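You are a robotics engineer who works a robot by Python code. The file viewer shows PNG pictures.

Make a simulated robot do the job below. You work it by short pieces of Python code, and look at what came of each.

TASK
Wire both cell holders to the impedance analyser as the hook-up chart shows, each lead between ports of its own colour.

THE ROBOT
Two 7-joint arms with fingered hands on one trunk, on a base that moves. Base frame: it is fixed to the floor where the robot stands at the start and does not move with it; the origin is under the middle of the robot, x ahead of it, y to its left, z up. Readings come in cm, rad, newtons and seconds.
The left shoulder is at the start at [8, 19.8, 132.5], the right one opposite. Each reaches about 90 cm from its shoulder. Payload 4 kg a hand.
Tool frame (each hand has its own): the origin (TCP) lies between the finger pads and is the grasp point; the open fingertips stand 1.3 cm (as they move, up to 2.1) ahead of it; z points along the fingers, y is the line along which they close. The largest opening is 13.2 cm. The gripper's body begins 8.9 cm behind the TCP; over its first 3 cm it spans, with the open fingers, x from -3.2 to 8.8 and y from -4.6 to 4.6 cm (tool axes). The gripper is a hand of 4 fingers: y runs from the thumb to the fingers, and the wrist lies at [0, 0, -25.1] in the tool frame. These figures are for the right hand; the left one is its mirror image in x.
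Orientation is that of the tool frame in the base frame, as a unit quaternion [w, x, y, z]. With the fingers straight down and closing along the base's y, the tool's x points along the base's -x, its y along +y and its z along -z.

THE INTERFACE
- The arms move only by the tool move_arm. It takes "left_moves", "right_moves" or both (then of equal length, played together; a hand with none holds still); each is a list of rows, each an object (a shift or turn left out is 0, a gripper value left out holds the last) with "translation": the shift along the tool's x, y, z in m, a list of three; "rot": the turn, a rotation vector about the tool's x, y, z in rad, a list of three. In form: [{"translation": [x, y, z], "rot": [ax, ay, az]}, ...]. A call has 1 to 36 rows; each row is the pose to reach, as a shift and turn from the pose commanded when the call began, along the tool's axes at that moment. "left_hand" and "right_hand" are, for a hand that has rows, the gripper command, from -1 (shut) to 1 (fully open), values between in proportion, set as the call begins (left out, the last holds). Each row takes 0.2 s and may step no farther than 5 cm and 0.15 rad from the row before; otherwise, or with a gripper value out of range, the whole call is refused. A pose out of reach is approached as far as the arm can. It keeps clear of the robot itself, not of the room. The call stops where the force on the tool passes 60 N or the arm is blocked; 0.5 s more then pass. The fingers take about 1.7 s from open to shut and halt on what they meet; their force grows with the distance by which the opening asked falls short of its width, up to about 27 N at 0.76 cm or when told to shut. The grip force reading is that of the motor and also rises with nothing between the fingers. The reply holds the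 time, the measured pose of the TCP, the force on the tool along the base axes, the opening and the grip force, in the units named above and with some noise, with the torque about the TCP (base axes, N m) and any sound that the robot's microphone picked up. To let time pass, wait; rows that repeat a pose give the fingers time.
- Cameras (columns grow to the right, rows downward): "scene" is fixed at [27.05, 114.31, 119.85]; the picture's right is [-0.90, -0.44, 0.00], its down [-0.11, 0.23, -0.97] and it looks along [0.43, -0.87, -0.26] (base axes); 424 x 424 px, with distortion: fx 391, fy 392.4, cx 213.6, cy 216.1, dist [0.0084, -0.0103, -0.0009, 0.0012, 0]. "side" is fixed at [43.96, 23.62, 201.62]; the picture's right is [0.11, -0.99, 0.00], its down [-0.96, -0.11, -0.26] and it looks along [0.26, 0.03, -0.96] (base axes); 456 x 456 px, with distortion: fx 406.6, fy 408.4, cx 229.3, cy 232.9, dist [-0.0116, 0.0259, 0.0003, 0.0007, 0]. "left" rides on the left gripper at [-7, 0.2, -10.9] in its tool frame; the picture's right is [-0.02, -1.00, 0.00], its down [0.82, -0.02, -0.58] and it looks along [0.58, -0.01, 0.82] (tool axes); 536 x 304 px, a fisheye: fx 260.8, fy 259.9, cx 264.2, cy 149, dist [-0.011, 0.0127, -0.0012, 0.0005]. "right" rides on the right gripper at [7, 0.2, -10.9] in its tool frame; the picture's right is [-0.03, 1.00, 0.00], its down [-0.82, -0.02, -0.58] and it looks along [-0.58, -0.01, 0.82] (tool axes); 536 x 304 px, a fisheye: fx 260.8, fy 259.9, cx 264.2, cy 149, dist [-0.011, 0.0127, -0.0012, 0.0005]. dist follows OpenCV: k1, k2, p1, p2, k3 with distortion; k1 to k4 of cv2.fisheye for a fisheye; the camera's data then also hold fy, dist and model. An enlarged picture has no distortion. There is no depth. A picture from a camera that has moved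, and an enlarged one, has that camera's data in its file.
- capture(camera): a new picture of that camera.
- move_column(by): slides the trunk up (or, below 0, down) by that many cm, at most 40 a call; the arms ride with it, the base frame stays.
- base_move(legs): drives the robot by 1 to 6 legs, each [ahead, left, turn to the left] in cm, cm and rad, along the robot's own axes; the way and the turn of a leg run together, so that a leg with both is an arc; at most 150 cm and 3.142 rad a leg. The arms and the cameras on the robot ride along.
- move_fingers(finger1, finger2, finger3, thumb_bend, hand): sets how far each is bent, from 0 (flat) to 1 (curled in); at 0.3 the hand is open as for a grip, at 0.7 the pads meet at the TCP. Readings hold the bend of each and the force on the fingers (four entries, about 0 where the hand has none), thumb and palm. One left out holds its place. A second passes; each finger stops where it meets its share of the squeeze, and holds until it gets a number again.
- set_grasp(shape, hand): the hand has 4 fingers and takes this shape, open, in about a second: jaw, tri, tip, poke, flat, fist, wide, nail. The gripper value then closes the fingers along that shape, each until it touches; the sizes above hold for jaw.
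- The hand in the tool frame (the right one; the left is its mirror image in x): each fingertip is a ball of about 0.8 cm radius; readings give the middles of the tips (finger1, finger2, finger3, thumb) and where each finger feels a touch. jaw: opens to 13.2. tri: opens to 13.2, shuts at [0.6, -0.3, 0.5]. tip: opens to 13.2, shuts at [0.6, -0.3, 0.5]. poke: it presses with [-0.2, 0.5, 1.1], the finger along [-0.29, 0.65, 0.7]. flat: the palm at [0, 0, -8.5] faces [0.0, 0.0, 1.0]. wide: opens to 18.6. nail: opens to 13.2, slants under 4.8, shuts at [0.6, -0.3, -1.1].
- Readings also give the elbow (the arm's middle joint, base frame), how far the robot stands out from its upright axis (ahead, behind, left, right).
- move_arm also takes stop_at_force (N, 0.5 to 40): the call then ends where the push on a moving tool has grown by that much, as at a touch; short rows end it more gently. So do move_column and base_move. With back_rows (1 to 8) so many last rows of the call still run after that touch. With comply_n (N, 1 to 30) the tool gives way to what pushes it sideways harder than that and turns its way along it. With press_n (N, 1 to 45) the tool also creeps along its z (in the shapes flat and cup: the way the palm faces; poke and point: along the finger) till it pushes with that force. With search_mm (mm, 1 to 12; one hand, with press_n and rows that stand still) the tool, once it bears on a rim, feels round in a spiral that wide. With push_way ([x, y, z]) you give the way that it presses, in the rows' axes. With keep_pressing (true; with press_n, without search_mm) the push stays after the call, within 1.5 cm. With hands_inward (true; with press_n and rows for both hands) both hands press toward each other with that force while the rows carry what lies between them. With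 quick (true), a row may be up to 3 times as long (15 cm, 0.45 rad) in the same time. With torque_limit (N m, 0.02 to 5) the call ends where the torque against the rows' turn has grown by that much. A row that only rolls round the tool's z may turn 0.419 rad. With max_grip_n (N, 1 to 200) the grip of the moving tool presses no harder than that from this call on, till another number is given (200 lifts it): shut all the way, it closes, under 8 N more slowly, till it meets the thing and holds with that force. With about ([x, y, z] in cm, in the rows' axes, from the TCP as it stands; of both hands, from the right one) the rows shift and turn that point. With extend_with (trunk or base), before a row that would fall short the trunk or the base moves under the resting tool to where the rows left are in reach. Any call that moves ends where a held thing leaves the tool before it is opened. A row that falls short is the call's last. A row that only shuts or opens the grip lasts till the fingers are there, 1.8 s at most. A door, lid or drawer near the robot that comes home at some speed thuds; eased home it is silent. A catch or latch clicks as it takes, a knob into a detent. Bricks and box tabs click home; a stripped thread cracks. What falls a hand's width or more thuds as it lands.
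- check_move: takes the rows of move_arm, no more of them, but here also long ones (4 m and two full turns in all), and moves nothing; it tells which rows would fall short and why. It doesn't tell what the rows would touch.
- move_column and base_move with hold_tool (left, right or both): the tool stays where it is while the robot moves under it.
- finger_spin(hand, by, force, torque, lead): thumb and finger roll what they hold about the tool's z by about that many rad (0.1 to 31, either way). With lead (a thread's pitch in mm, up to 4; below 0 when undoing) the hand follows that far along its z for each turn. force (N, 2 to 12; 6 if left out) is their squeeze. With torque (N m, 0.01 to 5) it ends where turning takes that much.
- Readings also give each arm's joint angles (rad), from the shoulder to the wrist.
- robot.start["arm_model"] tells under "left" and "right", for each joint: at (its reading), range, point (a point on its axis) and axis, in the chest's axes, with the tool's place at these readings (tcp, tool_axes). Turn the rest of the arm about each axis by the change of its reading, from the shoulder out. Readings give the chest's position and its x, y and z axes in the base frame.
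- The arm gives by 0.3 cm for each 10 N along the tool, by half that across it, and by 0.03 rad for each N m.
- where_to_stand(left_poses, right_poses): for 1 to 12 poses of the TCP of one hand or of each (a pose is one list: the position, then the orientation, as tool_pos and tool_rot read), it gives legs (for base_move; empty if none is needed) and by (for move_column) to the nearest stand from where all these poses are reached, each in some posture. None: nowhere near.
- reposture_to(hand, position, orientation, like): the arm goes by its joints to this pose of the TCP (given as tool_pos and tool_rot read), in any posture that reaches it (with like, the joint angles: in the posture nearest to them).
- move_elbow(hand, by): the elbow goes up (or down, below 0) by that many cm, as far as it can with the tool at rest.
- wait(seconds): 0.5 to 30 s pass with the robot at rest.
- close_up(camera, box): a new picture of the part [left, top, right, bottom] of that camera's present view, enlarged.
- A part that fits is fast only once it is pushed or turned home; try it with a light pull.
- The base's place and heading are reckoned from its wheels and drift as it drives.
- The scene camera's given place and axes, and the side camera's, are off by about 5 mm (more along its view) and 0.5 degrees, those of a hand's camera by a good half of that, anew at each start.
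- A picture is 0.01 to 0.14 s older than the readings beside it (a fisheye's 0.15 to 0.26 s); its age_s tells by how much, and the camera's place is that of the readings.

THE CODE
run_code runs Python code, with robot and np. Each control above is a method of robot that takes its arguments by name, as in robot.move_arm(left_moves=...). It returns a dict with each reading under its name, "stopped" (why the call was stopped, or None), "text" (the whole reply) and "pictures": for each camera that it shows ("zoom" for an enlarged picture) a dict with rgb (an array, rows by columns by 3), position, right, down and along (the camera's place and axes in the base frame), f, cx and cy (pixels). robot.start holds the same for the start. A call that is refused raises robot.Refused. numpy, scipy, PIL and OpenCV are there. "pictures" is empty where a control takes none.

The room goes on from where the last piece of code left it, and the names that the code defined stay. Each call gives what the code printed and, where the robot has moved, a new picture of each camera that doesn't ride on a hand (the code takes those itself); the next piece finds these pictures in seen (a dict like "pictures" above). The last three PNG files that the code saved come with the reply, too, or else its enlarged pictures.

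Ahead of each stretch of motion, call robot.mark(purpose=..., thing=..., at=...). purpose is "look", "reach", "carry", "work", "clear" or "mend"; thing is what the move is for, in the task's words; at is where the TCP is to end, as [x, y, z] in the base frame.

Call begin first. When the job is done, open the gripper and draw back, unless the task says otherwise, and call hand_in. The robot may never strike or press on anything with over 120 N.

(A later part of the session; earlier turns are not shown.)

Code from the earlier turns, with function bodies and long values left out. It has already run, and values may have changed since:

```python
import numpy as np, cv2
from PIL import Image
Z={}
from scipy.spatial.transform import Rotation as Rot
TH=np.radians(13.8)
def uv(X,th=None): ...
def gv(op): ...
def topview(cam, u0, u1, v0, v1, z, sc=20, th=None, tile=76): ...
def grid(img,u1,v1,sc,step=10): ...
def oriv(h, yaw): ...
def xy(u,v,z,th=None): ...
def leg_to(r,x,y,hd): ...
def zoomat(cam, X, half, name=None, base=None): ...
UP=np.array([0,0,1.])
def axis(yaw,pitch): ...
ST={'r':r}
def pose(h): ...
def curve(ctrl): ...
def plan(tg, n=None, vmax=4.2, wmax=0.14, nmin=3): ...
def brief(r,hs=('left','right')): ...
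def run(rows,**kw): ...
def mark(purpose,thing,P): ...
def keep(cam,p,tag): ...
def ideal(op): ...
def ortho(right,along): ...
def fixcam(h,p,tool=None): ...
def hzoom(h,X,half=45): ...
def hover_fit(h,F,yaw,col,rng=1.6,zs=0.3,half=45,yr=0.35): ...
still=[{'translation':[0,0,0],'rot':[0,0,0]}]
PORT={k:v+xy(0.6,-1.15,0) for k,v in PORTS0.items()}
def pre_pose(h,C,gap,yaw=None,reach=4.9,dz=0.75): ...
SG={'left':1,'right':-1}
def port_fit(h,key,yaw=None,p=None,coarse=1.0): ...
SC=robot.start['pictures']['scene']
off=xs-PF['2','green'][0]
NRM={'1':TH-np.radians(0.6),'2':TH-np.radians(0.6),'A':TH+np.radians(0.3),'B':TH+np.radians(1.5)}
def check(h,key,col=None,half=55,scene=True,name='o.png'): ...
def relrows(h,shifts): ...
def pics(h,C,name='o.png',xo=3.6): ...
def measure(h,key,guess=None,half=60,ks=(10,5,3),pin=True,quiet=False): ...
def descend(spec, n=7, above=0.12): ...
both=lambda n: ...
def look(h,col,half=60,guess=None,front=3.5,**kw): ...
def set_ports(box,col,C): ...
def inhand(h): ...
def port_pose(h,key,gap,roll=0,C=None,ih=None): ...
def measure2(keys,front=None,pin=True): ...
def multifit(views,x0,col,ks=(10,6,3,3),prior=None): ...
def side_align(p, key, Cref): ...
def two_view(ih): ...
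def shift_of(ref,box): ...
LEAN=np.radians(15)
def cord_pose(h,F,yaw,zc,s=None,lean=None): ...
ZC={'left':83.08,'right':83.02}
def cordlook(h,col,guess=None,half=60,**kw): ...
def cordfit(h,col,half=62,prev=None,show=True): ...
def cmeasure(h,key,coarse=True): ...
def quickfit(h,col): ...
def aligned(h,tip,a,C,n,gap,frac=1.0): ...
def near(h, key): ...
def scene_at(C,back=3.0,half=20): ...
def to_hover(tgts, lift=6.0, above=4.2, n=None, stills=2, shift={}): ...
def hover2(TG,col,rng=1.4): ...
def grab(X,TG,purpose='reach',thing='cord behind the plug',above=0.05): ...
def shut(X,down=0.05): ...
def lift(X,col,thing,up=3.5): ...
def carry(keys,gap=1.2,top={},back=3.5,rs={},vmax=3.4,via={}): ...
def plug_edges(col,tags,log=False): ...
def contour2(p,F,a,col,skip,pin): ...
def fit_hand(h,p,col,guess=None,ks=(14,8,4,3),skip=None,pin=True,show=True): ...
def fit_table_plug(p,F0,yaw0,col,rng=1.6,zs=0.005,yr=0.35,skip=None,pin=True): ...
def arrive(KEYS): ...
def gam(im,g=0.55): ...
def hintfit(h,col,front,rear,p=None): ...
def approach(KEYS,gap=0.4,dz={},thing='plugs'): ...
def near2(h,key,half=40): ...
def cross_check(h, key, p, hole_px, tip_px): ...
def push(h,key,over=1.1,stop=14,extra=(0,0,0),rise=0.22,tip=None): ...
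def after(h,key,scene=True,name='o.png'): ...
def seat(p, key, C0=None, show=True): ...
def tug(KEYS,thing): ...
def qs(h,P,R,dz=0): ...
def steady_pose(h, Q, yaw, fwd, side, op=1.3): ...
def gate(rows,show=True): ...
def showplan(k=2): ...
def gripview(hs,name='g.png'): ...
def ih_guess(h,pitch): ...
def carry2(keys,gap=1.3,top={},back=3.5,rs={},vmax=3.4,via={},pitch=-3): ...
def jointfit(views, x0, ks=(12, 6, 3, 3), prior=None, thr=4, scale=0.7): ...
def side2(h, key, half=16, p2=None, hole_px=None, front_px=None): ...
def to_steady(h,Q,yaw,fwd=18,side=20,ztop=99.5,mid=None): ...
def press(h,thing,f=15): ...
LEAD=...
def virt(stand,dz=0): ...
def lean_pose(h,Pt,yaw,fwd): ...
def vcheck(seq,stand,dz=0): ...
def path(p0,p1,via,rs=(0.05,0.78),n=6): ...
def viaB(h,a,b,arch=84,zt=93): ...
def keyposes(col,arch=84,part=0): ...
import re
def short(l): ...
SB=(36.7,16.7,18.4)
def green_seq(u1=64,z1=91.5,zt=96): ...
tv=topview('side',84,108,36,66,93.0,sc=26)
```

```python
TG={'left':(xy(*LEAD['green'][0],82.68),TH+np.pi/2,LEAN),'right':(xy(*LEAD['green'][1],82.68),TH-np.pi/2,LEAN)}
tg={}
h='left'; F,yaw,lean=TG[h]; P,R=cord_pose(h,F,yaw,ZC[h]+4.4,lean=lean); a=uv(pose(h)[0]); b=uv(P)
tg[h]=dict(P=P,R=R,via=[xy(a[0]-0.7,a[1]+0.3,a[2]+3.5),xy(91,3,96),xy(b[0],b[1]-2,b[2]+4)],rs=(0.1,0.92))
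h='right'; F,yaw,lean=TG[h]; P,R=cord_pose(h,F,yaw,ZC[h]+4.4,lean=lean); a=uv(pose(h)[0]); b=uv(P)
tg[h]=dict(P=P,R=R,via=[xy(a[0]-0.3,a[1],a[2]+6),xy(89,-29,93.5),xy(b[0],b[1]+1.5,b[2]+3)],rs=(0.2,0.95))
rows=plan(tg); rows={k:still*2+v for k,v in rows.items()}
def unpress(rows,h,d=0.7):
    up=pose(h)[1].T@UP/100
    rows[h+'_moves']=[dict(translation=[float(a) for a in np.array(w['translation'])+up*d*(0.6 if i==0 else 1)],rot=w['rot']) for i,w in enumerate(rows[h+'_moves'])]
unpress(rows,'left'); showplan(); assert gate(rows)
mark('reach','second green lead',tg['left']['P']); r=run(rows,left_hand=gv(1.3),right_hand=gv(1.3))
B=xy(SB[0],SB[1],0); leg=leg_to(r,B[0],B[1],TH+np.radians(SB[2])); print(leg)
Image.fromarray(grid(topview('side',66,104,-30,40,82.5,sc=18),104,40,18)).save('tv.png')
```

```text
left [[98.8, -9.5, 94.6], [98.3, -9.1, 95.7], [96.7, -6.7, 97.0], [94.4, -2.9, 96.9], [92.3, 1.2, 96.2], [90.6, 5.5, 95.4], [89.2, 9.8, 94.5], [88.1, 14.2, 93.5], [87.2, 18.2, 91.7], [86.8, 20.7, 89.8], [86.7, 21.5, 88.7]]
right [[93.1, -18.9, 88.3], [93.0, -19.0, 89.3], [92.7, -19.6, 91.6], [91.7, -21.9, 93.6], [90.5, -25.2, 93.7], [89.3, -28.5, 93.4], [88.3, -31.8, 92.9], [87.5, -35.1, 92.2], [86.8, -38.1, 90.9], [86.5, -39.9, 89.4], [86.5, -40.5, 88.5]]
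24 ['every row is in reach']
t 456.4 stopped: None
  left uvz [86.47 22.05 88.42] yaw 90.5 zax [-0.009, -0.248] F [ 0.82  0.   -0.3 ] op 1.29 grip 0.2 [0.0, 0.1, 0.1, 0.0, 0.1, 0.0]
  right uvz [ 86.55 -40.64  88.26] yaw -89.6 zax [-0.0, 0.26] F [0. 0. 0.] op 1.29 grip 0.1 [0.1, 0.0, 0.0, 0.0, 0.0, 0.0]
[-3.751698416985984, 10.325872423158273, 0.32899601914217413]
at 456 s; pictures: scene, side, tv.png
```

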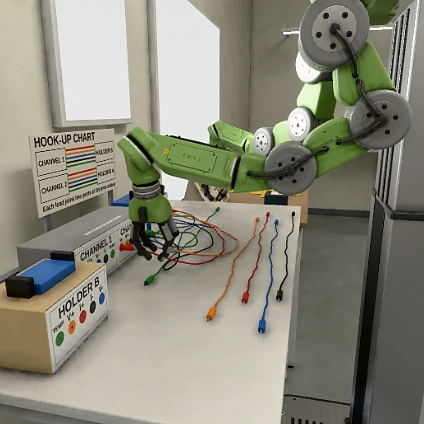

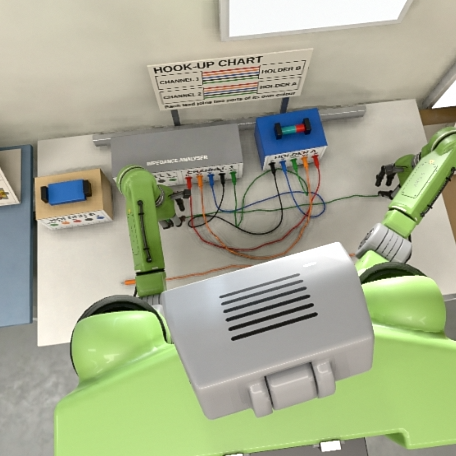

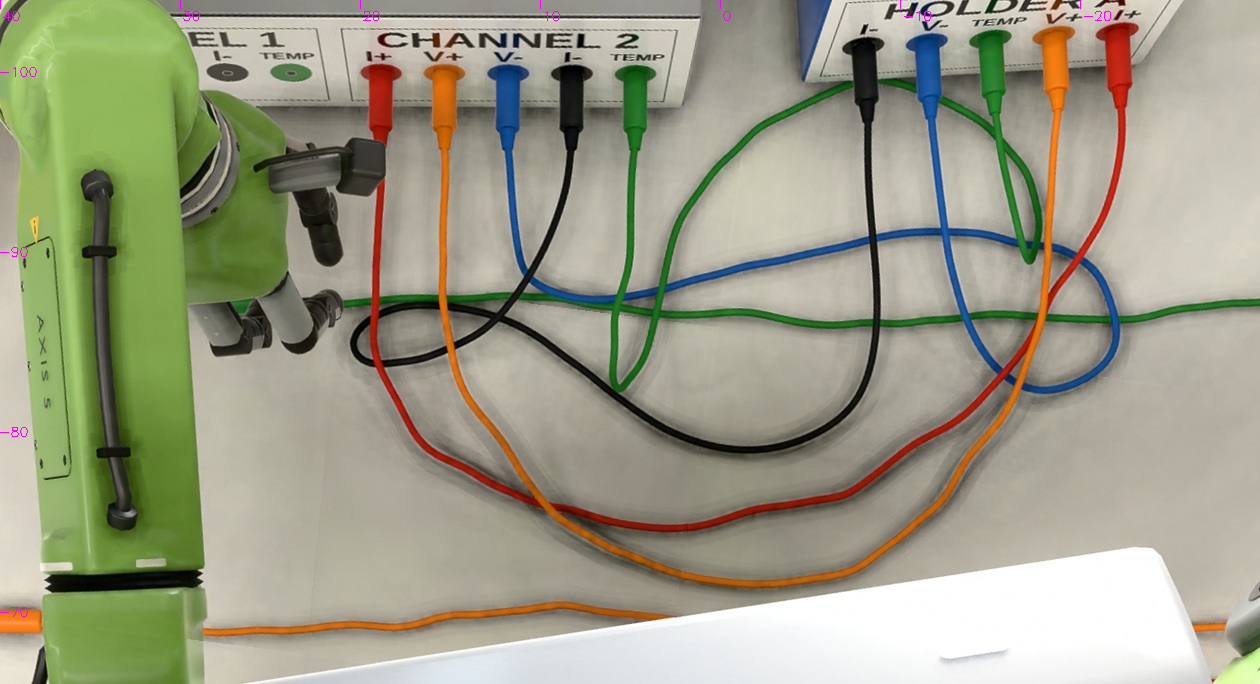

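```python
X0=hover2(TG,'green'); pre={h:pose(h) for h in TG}
mark('reach','second green lead',pose('left')[0])
r=robot.base_move(legs=[leg],hold_tool='both'); ST['r']=r; brief(r); print(r['robot x, y, heading'],uv([*r['robot x, y, heading'][:2],0]),np.degrees(r['robot x, y, heading'][2]-TH))
X=hover2(TG,'green'); print(r['left_joint angles'],r['right_joint angles'],r['trunk travel left (down, up)'])
```

```text
left plug front [87.09 27.47 82.66] yaw 89.6 inl 0.77
right plug front [ 86.3  -46.52  82.68] yaw -90.2 inl 1.0
t 459.8 stopped: None
  left uvz [86.71 21.54 88.54] yaw 90.1 zax [-0.014, -0.246] F [ 0.66 -0.26 -0.2 ] op 1.29 grip 0.2 [0.0, 0.1, 0.0, 0.1, 0.0, 0.0]
  right uvz [ 86.54 -41.16  88.23] yaw -89.8 zax [0.001, 0.265] F [-0.53  0.34  0.  ] op 1.29 grip 0.2 [0.1, 0.0, 0.1, 0.0, 0.0, 0.0]
[31.28, 24.75, 0.555] [36.28 16.57  0.  ] 17.999157629760692
left plug front [87.13 27.35 82.67] yaw 89.6 inl 0.82
right plug front [ 86.42 -46.59  82.64] yaw -90.3 inl 1.0
[-0.518, 0.12, 1.035, 0.536, 0.922, -2.025, 0.902] [1.244, 0.874, 0.227, 0.419, 2.557, 2.15, 1.471] [-74.0, 10.0]
at 460 s; pictures: scene, side, o.png
```

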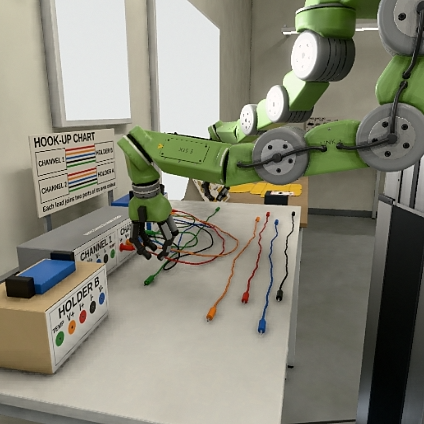

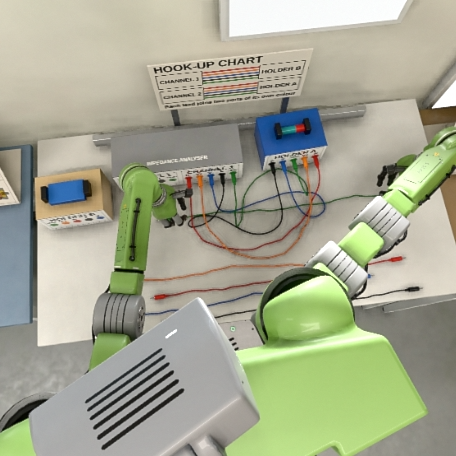

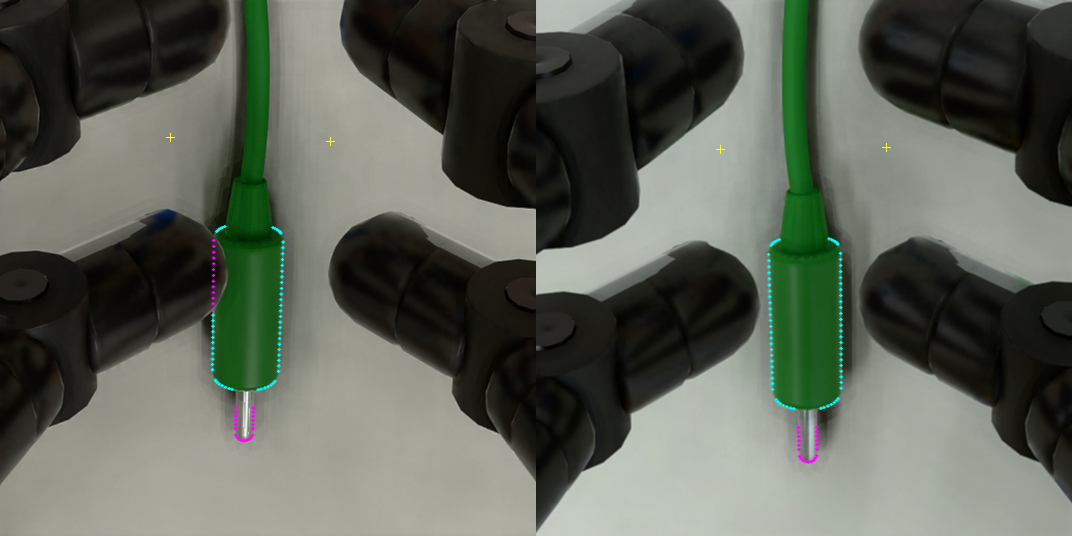

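```python
pl=hzoom('left',xy(85,15,82.5),120); Z['cl']=pl
ps=zoomat('scene',xy(85,14,83)+off,30,base=SC); Z['cs']=ps
Image.fromarray(np.hstack([cv2.resize(gam(pl['rgb'],0.7),(760,760),interpolation=cv2.INTER_CUBIC),cv2.resize(gam(ps['rgb'],0.8),(760,760),interpolation=cv2.INTER_CUBIC)])).save('o.png')
Image.fromarray(grid(topview('side',50,104,-54,50,82.5,sc=13),104,50,13)).save('tv.png')
```

```text
at 460 s; pictures: o.png, tv.png
```

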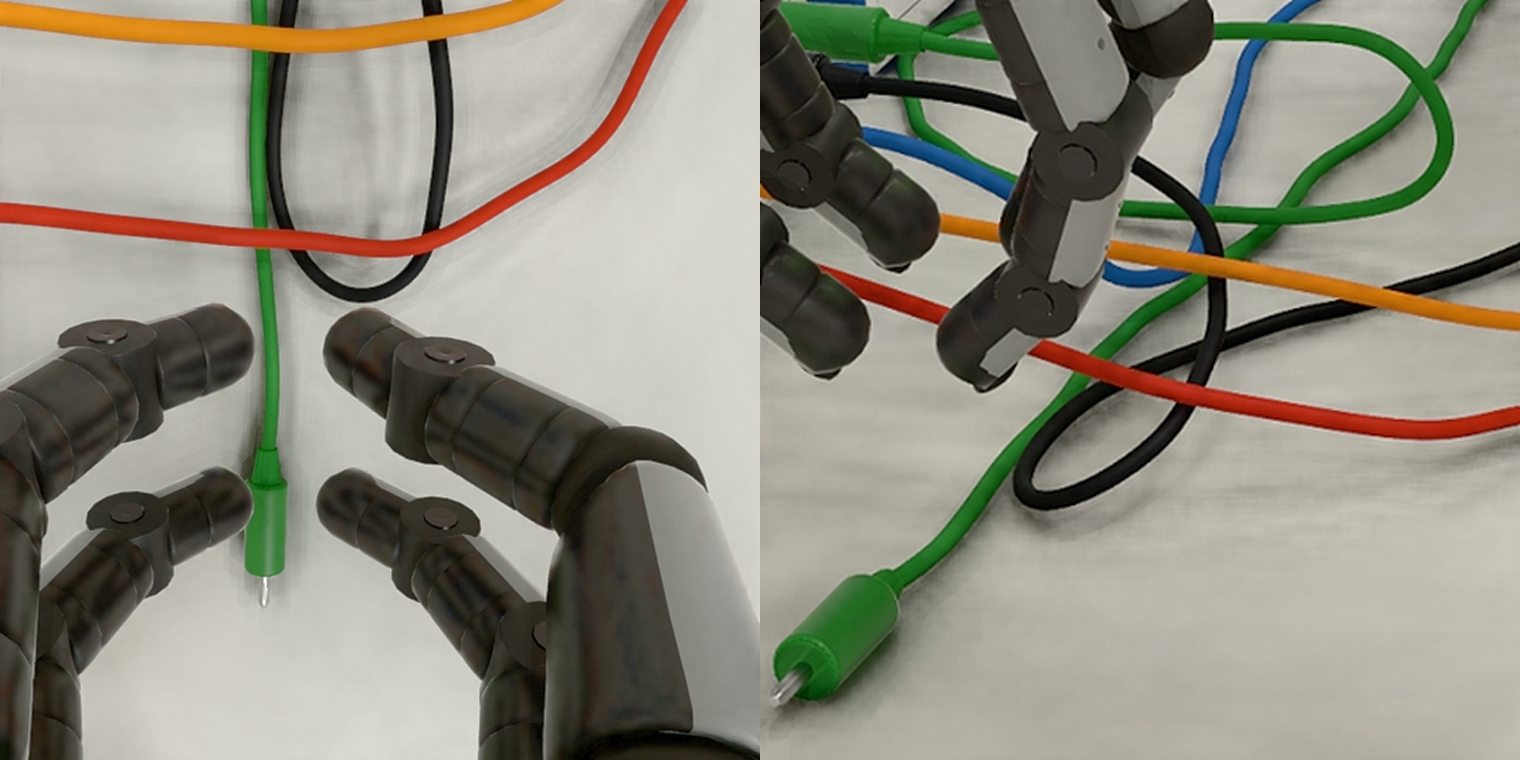

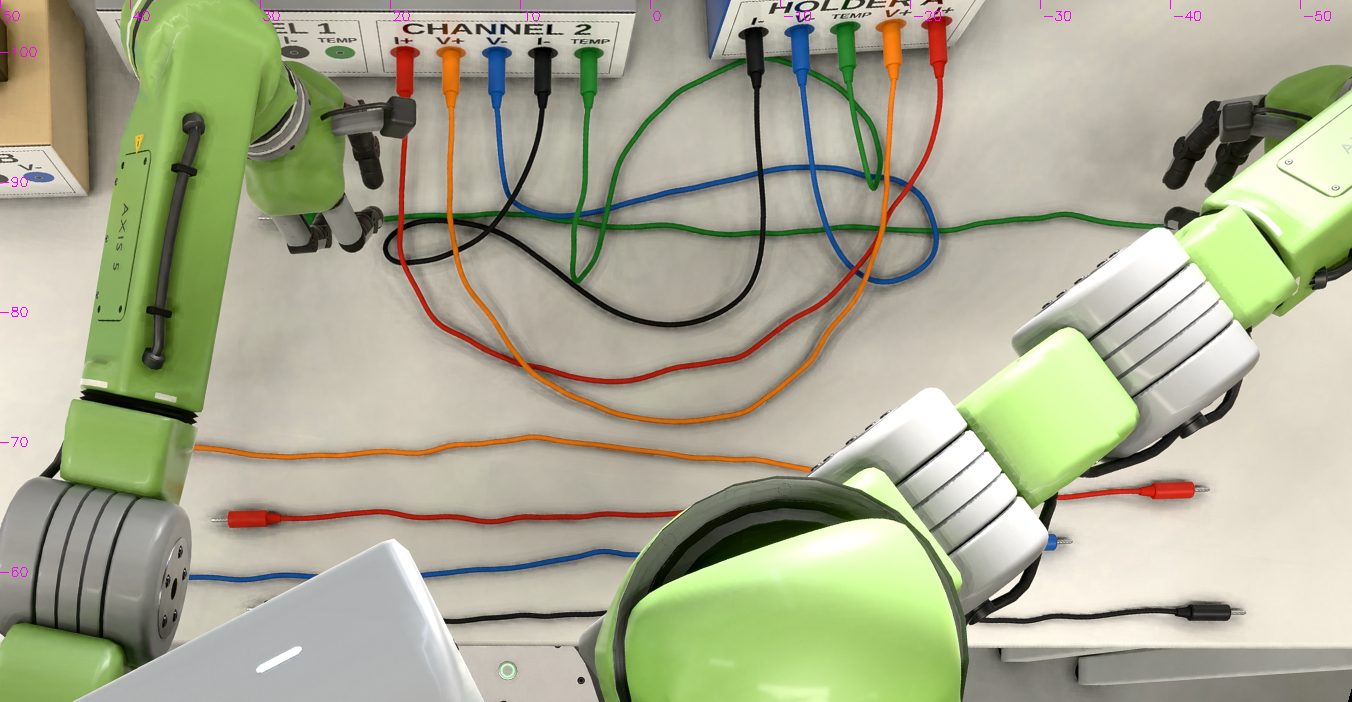

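```python
TG['left']=(TG['left'][0],TG['left'][1],np.radians(17))
r=grab(X,TG,thing='second green lead'); r=shut(X); gripview(X)
pl=hzoom('left',xy(86,19,82.5),110); Image.fromarray(gam(pl['rgb'],0.7)).save('o.png')
```

```text
t 462.2 stopped: None
  left uvz [87.09 21.3  84.12] yaw 89.7 zax [-0.003, -0.288] F [-0.73 -0.44  1.2 ] op 1.29 grip 0.1 [0.0, 0.0, 0.0, 0.1, 0.0, 0.0]
  right uvz [ 86.56 -40.44  84.11] yaw -90.1 zax [-0.0, 0.254] F [ 0.61 -0.05 -0.5 ] op 1.29 grip 0.1 [0.0, 0.0, 0.1, 0.1, 0.0, 0.1]
t 462.8 stopped: None
  left uvz [86.97 21.31 84.04] yaw 89.7 zax [-0.003, -0.288] F [-1.14  0.38  3.  ] op 1.3 grip 0.0 [0.0, 0.1, 2.8, 0.1, 0.0, 0.1]
  right uvz [ 86.49 -40.39  84.07] yaw -90.1 zax [0.0, 0.257] F [ 0.95 -0.75  0.6 ] op 1.29 grip 0.1 [0.0, 0.6, 0.5, 0.1, 0.0, 0.0]
   tip centre z 83.04 [None, None, [2.34, -1.3, 1.36], None]
   tip centre z 83.12 [None, [-2.3, 1.28, 1.4], [-2.29, -1.29, 1.35], None]
t 464.3 stopped: None
  left uvz [87.06 21.26 84.02] yaw 89.7 zax [-0.002, -0.287] F [-1.75  0.02  3.2 ] op 0.01 grip 16.0 [0.0, 0.6, 5.4, 0.0, 0.0, 0.1]
  right uvz [ 86.4  -40.45  84.07] yaw -90.1 zax [0.002, 0.251] F [0.48 0.71 4.3 ] op 0.0 grip 15.4 [0.0, 5.5, 1.3, 0.0, 0.0, 0.0]
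   [[-1.8, 0.62, 0.77], [1.82, 0.46, 0.63], [1.74, -0.55, 0.61], [-1.95, -0.32, 0.63]] [None, [2.2, 0.07, 0.63], [2.27, -0.36, 1.39], None]
   [[1.79, 0.6, 0.71], [-1.8, 0.67, 0.54], [-1.72, -0.67, 0.62], [1.86, -0.43, 0.71]] [None, [-2.3, 0.64, 1.34], [-2.3, -0.13, 1.0], None]
at 467 s; pictures: scene, side, g.png, o.png
```

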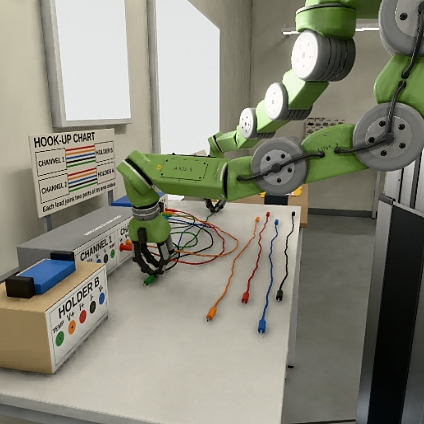

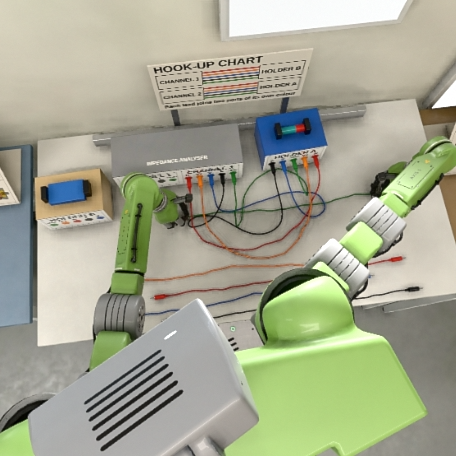

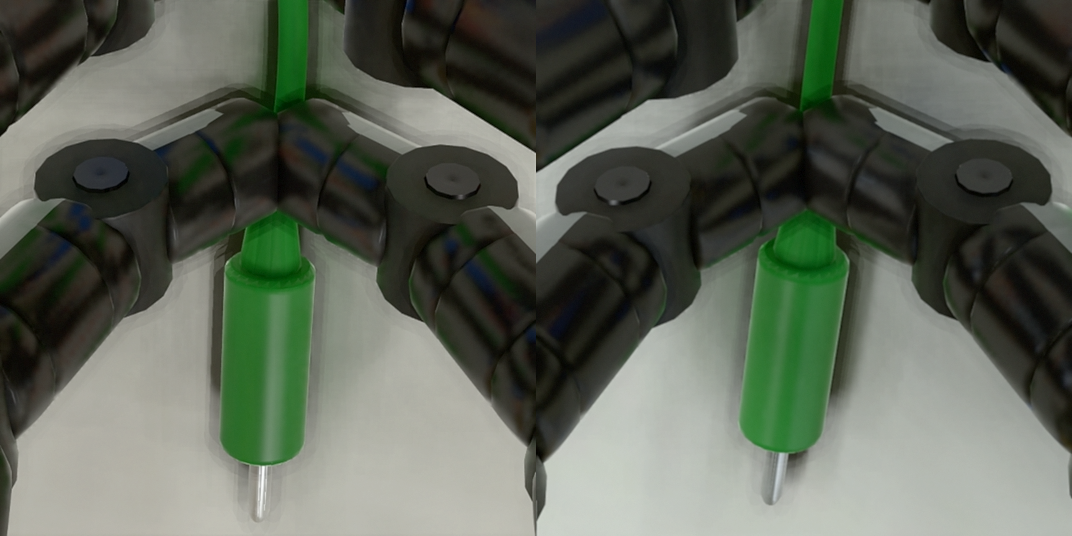

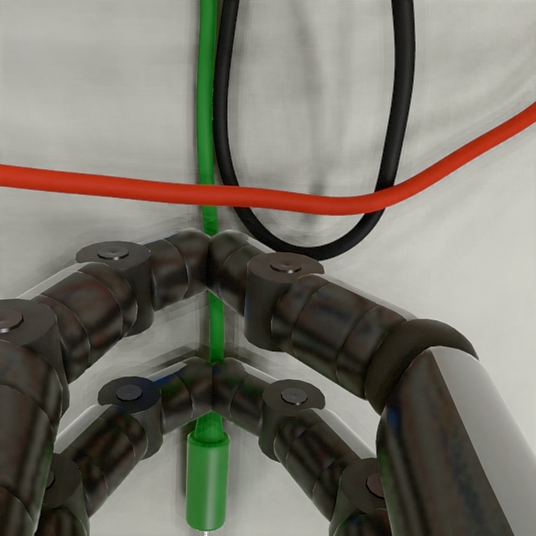

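```python
P0={h:pose(h)[0] for h in X}
test={}
for h in X: test.update(relrows(h,[xy(0,7,1.2),xy(-11,9,1.5),xy(-16,9,3.5),xy(-23,9,5.5),xy(-27,9,5.5)]))
gate(test)
tg={'left':dict(P=P0['left']+xy(-11,9.3,1.4),via=[P0['left']+xy(0,0.5,1.2),P0['left']+xy(-0.5,8.2,1.2)]),
    'right':dict(P=P0['right']+xy(-11,8.9,1.6),via=[P0['right']+xy(0,0.5,1.4),P0['right']+xy(-0.5,8.0,1.5)])}
rows=plan(tg,vmax=1.9); showplan(); assert gate(rows)
mark('carry','second green lead',tg['left']['P']); r=run(rows)
Image.fromarray(grid(topview('side',56,104,-44,44,82.5,sc=15),104,44,15)).save('tv.png')
ps=zoomat('scene',xy(80,10,83)+off,50,base=SC); Image.fromarray(cv2.resize(gam(ps['rgb'],0.8),(800,800),interpolation=cv2.INTER_CUBIC)).save('s.png'); gripview(X)
```

```text
5 ['every row is in reach']
left [[87.1, 21.4, 84.2], [86.6, 23.5, 84.9], [84.8, 26.6, 85.2], [81.9, 28.9, 85.3], [78.5, 30.1, 85.4], [76.3, 30.5, 85.4]]
right [[86.4, -40.3, 84.3], [85.9, -38.3, 85.1], [84.1, -35.3, 85.4], [81.2, -33.1, 85.6], [77.9, -31.9, 85.6], [75.7, -31.6, 85.7]]
12 ['every row is in reach']
t 472.5 stopped: None
  left uvz [76.13 30.52 85.04] yaw 89.8 zax [-0.002, -0.293] F [ 0.11 -2.5   0.6 ] op 0.01 grip 16.2 [0.0, 0.1, 0.1, 0.0, 0.0, 0.1]
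  right uvz [ 75.47 -31.34  85.43] yaw -90.2 zax [0.003, 0.257] F [0.43 2.16 0.4 ] op 0.0 grip 16.0 [0.0, 0.0, 0.0, 0.1, 0.1, 0.0]
at 486 s; pictures: scene, side, tv.png, s.png, g.png
```

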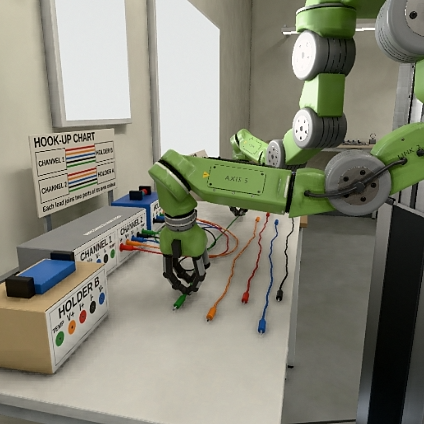

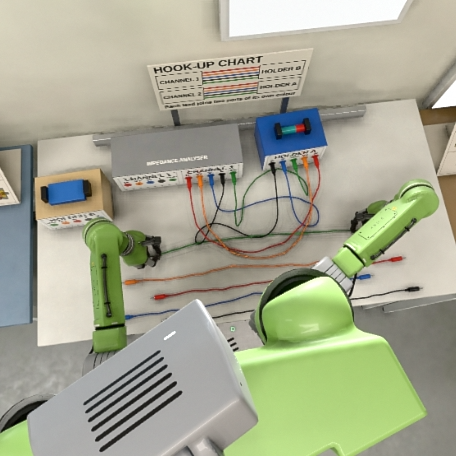

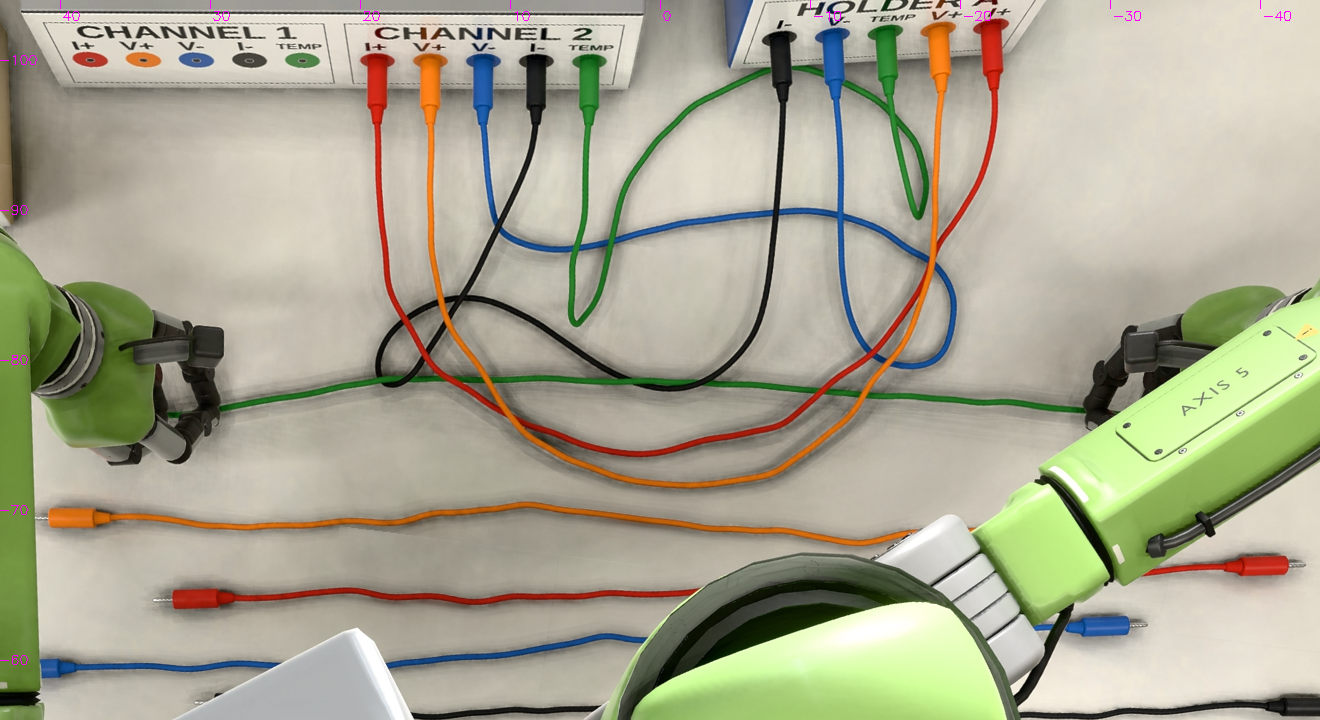

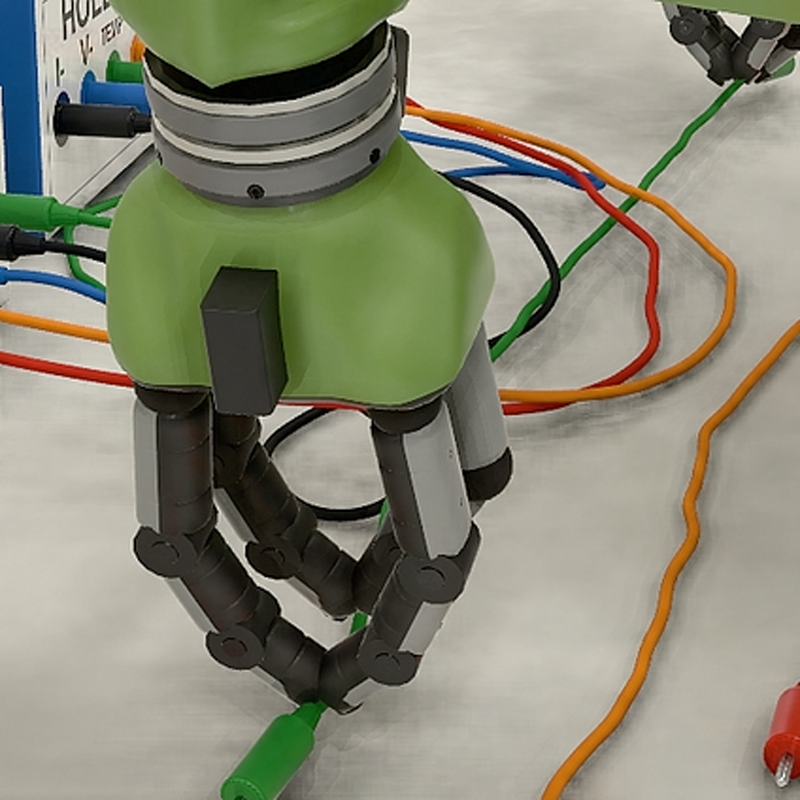

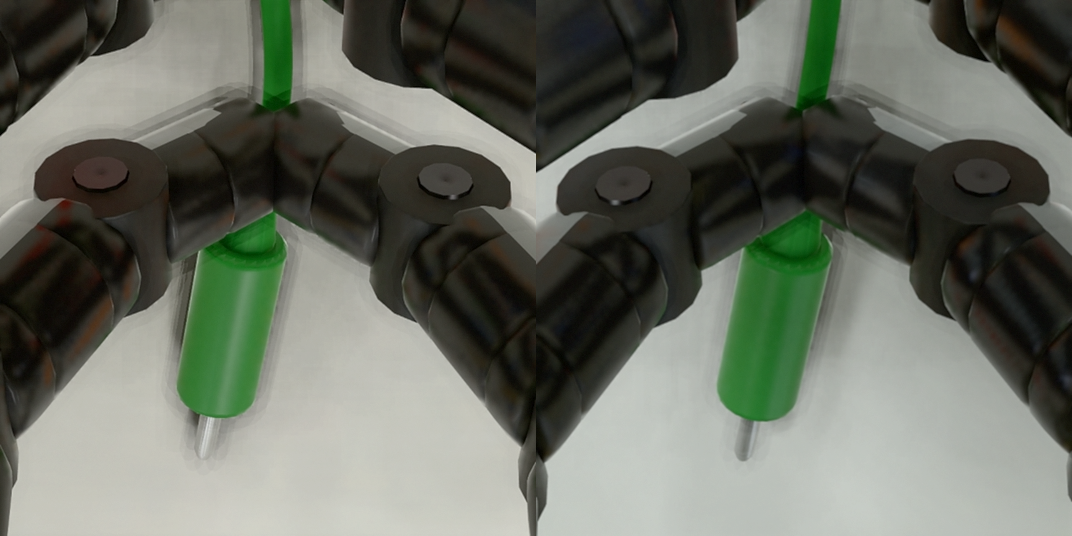

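```python
a=topview('side',73,88,10,25,82.8,sc=40); b=topview('side',73,88,-8,7,82.8,sc=40)
pl=hzoom('left',xy(78.5,17.5,83),70)
Image.fromarray(np.hstack([gam(a,0.7),gam(b,0.7),cv2.resize(gam(pl['rgb'],0.7),(600,600))])).save('o.png')
ps=zoomat('scene',xy(78.5,-2,83)+off,18,base=SC); Image.fromarray(cv2.resize(gam(ps['rgb'],0.7),(700,700),interpolation=cv2.INTER_CUBIC)).save('s.png')
```

```text
at 497 s; pictures: o.png, s.png
```

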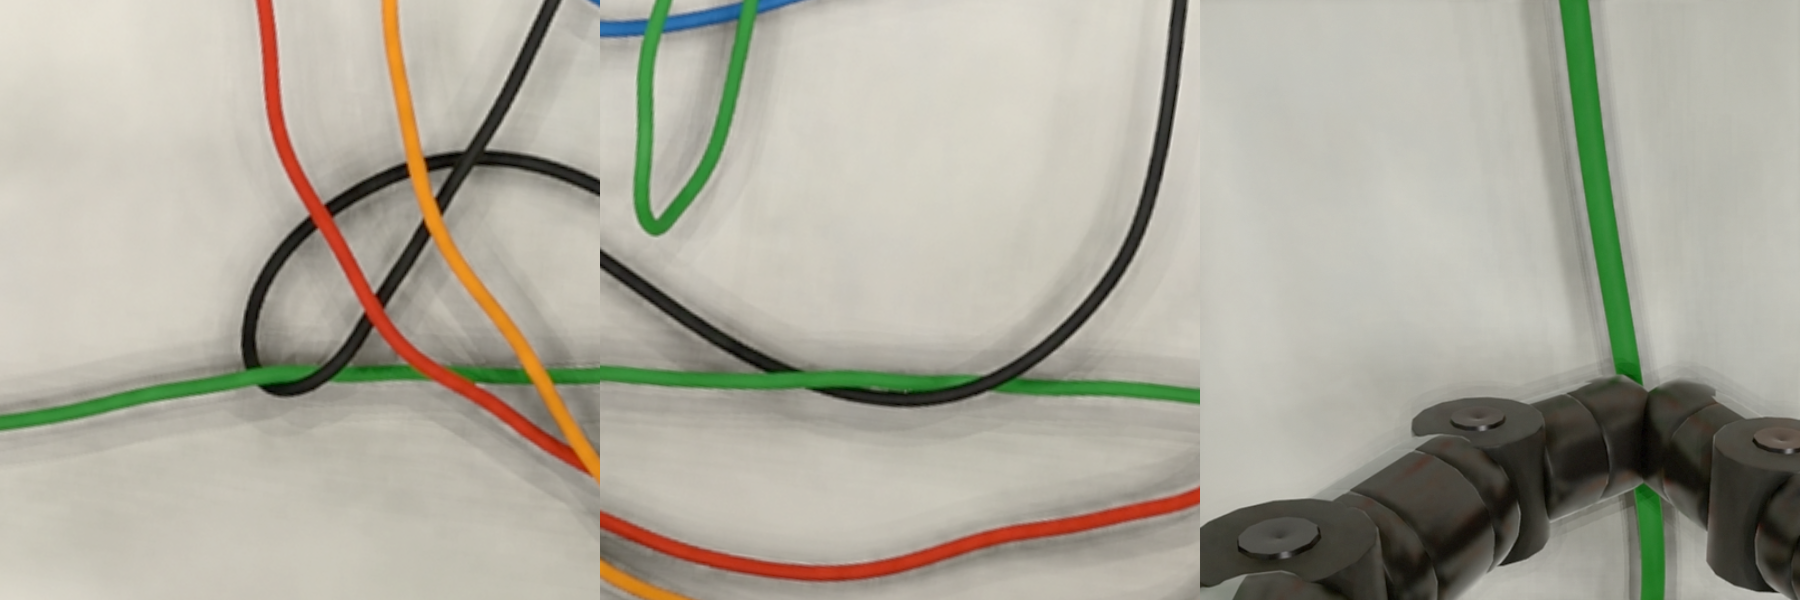

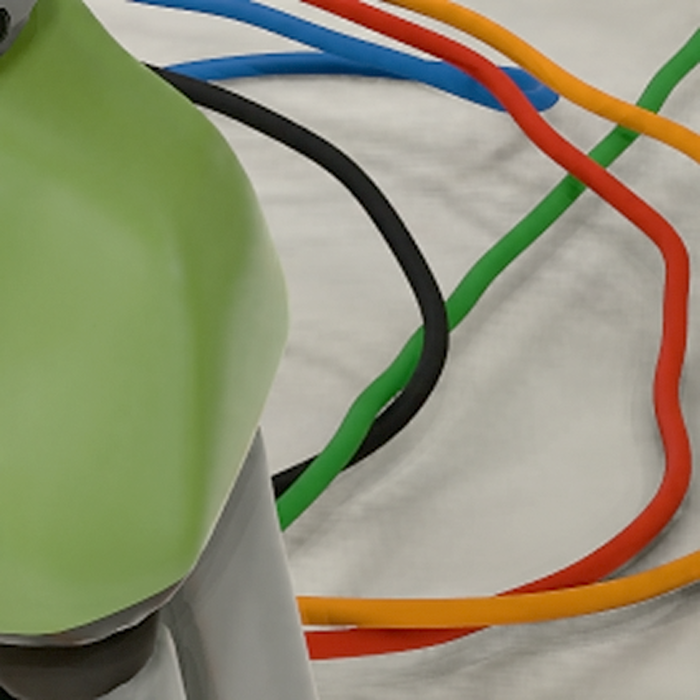

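```python
def seqrows(pts,slack=0.8):
    out={}
    for h in ('left','right'):
        P,_=pose(h); a=uv(P); out.update(relrows(h,[xy(u-a[0],dv-SG[h]*slack/2,z-a[2]) for u,dv,z in pts]))
    return out
for pts in ([(76,0,91),(74,0,96),(68,0,96),(62,0,96),(59,0,96)],[(76,-2,91),(74,-4,96),(68,-6,96),(62,-7,96),(59,-7,96)],[(76,-2,91),(76,-4,99),(72,-6,103),(66,-7,103)],[(76,-2,91),(74,-4,96),(68,-6,93),(62,-7,91),(59,-7,91)]):
    print(pts,short([l for l in robot.check_move(**seqrows(pts))['text'].split('\n') if 'fingertips' not in l]))
print(ST['r']['trunk travel left (down, up)'],ST['r']['left_joint angles'],ST['r']['right_joint angles'])
```

```text
[(76, 0, 91), (74, 0, 96), (68, 0, 96), (62, 0, 96), (59, 0, 96)] right hand: row 4, 5 (row 4: joint 3, 6 at its end (1 is at the shoulder); short by 5.1 cm and 0.0 rad
[(76, -2, 91), (74, -4, 96), (68, -6, 96), (62, -7, 96), (59, -7, 96)] every row is in reach
[(76, -2, 91), (76, -4, 99), (72, -6, 103), (66, -7, 103)] right hand: row 4 (row 4: joint 3, 4, 6 at its end (1 is at the shoulder); short by 3.0 cm and 0.0 rad
[(76, -2, 91), (74, -4, 96), (68, -6, 93), (62, -7, 91), (59, -7, 91)] every row is in reach
[-74.0, 10.0] [-0.314, -0.476, 1.293, 0.869, 1.002, -2.073, 0.728] [1.307, -0.017, 0.867, 0.902, 2.251, 2.578, 1.152]
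at 503 s; pictures: scene, side
```

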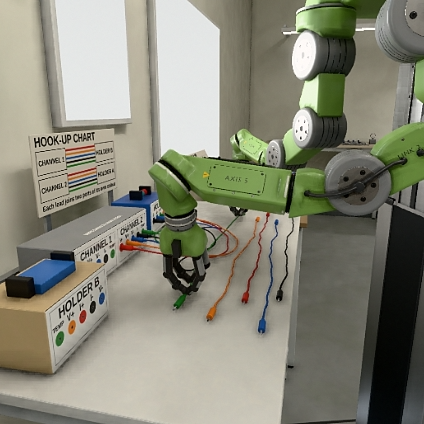

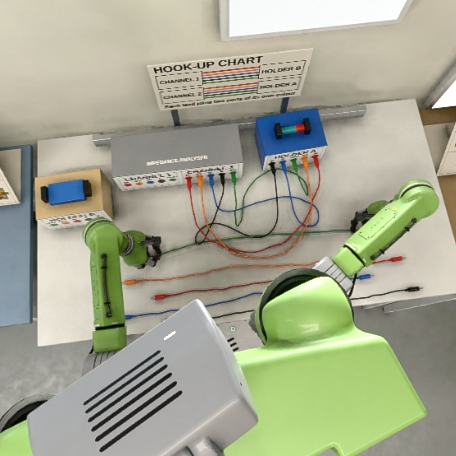

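```python
def both(u,dv,z,slack,via=()):
    tg={}
    for h in ('left','right'):
        P,_=pose(h); a=uv(P); f=lambda u,dv,z,s: xy(u,a[1]+dv-SG[h]*s/2,z)
        tg[h]=dict(P=f(u,dv,z,slack),via=[f(*w) for w in via])
    return tg
tg=both(72.5,-4.5,96,0.9,via=[(75.6,-1,91,0.9)]); rows=plan(tg,vmax=1.8); assert gate(rows)
mark('carry','second green lead',tg['left']['P']); r=run(rows)
Image.fromarray(grid(topview('side',56,104,-44,44,82.5,sc=15),104,44,15)).save('tv.png')
ps=zoomat('scene',xy(78,5,88)+off,55,base=SC); Image.fromarray(cv2.resize(gam(ps['rgb'],0.8),(800,800),interpolation=cv2.INTER_CUBIC)).save('s.png'); gripview(X)
```

```text
10 ['every row is in reach']
t 510.8 stopped: None
  left uvz [72.32 25.42 96.03] yaw 89.8 zax [-0.002, -0.293] F [ 0.66 -0.68 -0.5 ] op 0.01 grip 16.3 [0.0, 0.0, 0.0, 0.0, 0.1, 0.1]
  right uvz [ 72.52 -35.45  96.17] yaw -90.2 zax [0.0, 0.257] F [ 0.31  1.26 -0.8 ] op 0.0 grip 16.0 [0.1, 0.0, 0.0, 0.0, 0.0, 0.1]
at 524 s; pictures: scene, side, tv.png, s.png, g.png
```

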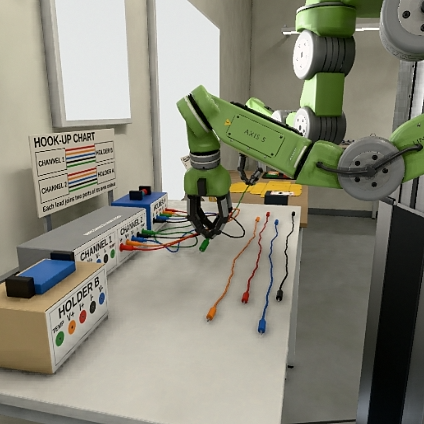

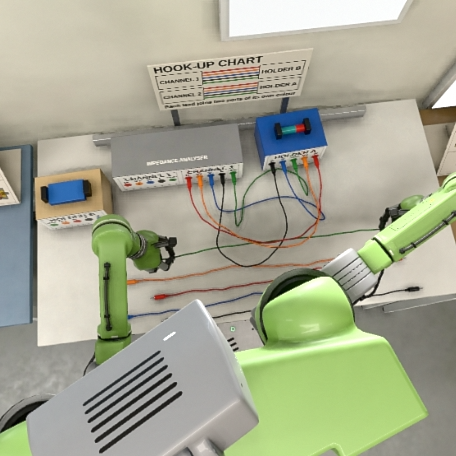

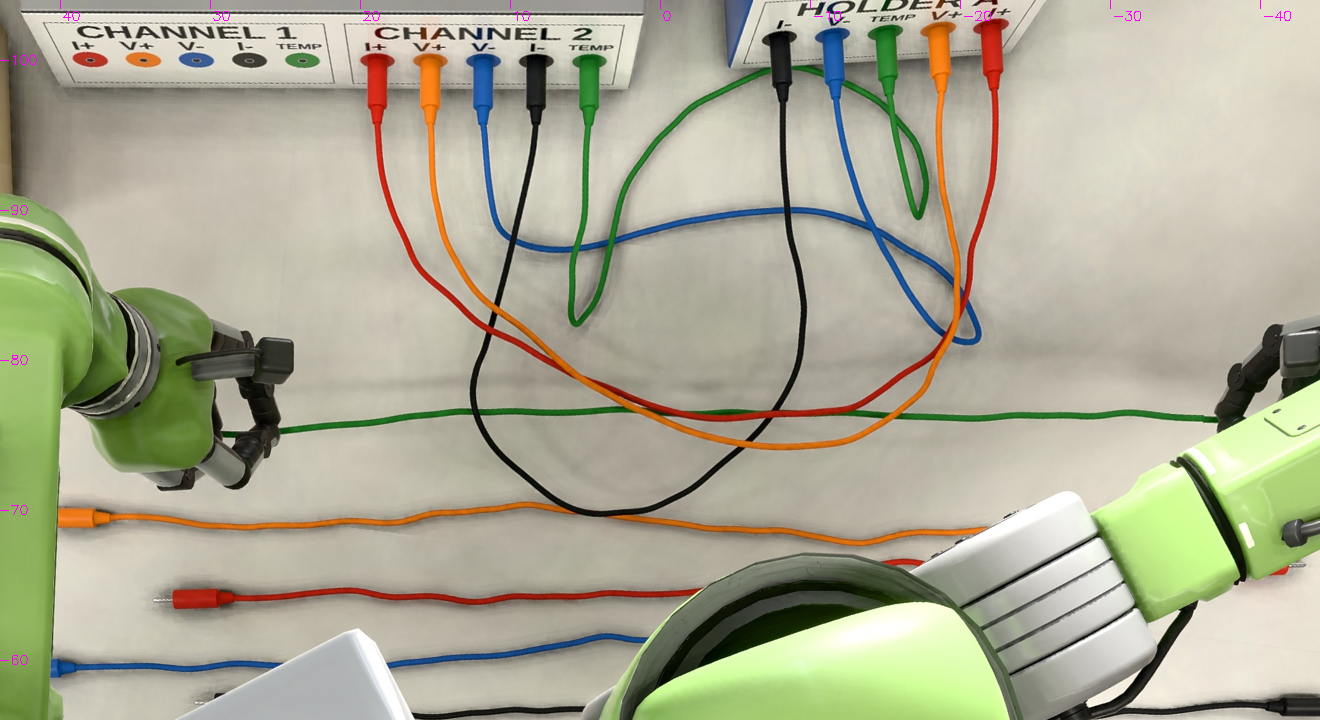

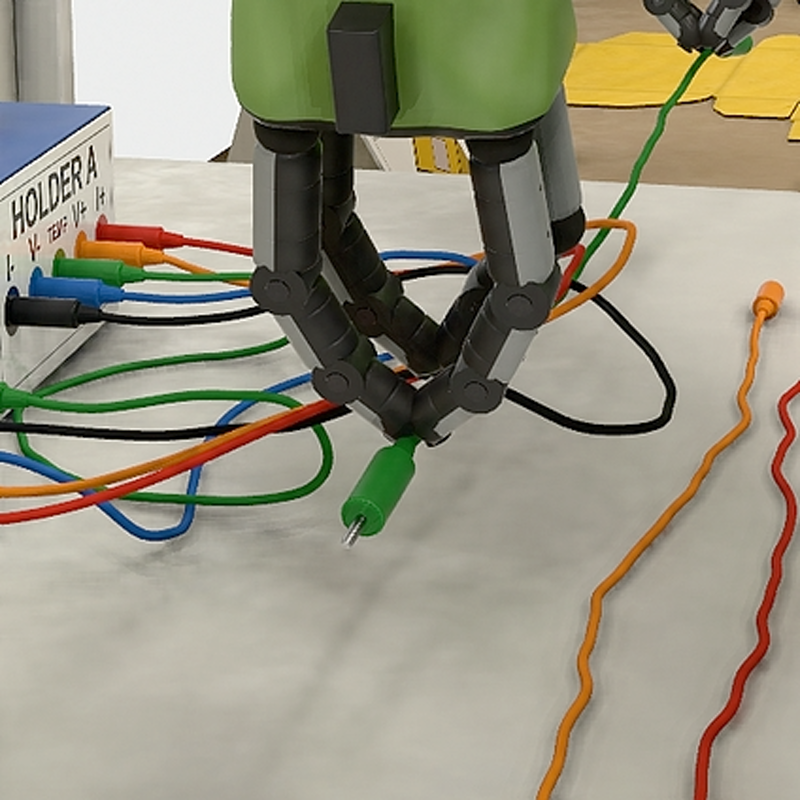

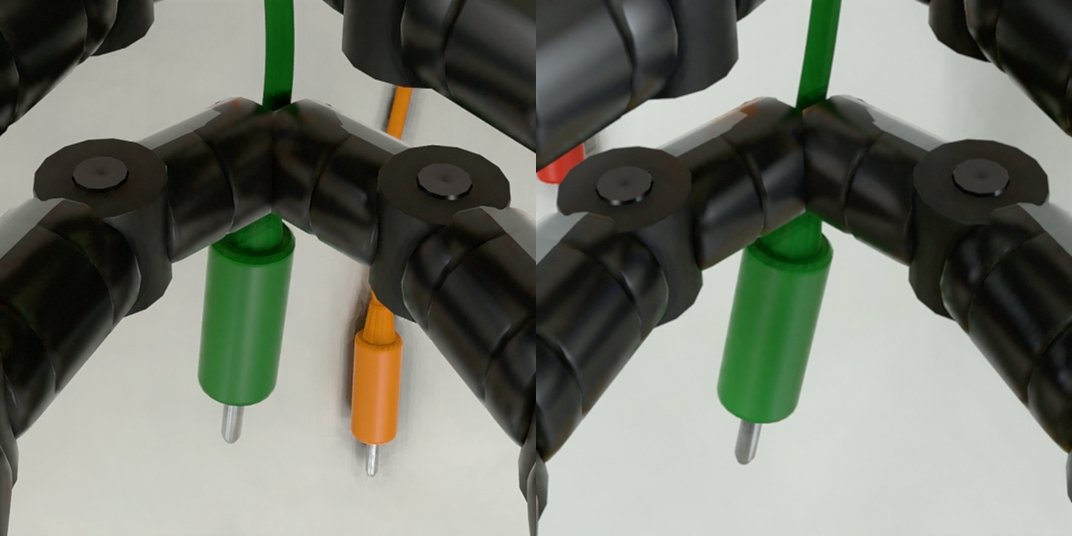

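```python
tg=both(61.5,-2.5,95.5,0.0); rows=plan(tg,vmax=1.8); assert gate(rows)
mark('carry','second green lead',tg['left']['P']); r=run(rows)
Image.fromarray(grid(topview('side',52,104,-44,44,82.5,sc=15),104,44,15)).save('tv.png')
ps=zoomat('scene',xy(72,5,86)+off,60,base=SC); Image.fromarray(cv2.resize(gam(ps['rgb'],0.8),(800,800),interpolation=cv2.INTER_CUBIC)).save('s.png')
Image.fromarray(np.hstack([cordfit(h,'green') for h in X])).save('o.png')
```

```text
9 ['every row is in reach']
t 529.1 stopped: None
  left uvz [61.58 23.05 95.74] yaw 89.8 zax [-0.003, -0.291] F [ 0.51 -0.43  0.2 ] op 0.01 grip 16.3 [0.0, 0.0, 0.0, 0.0, 0.0, 0.0]
  right uvz [ 61.48 -38.08  95.52] yaw -90.2 zax [0.0, 0.257] F [ 0.02  0.51 -0.1 ] op 0.0 grip 15.8 [0.0, 0.0, 0.0, 0.0, 0.0, 0.0]
left in hand: front [6.56, 0.57, 1.19] yaw 4.7 pitch 1.3 z at pinch 1.29 inl 0.89 | world yaw 84.9 pitch -15.6 tip [62.29 30.33 92.31]
right in hand: front [6.27, -1.02, 0.22] yaw -14.9 pitch 12.0 z at pinch 1.17 inl 0.89 | world yaw -104.8 pitch -2.4 tip [ 60.08 -45.45  93.64]
at 542 s; pictures: scene, side, tv.png, s.png, o.png
```

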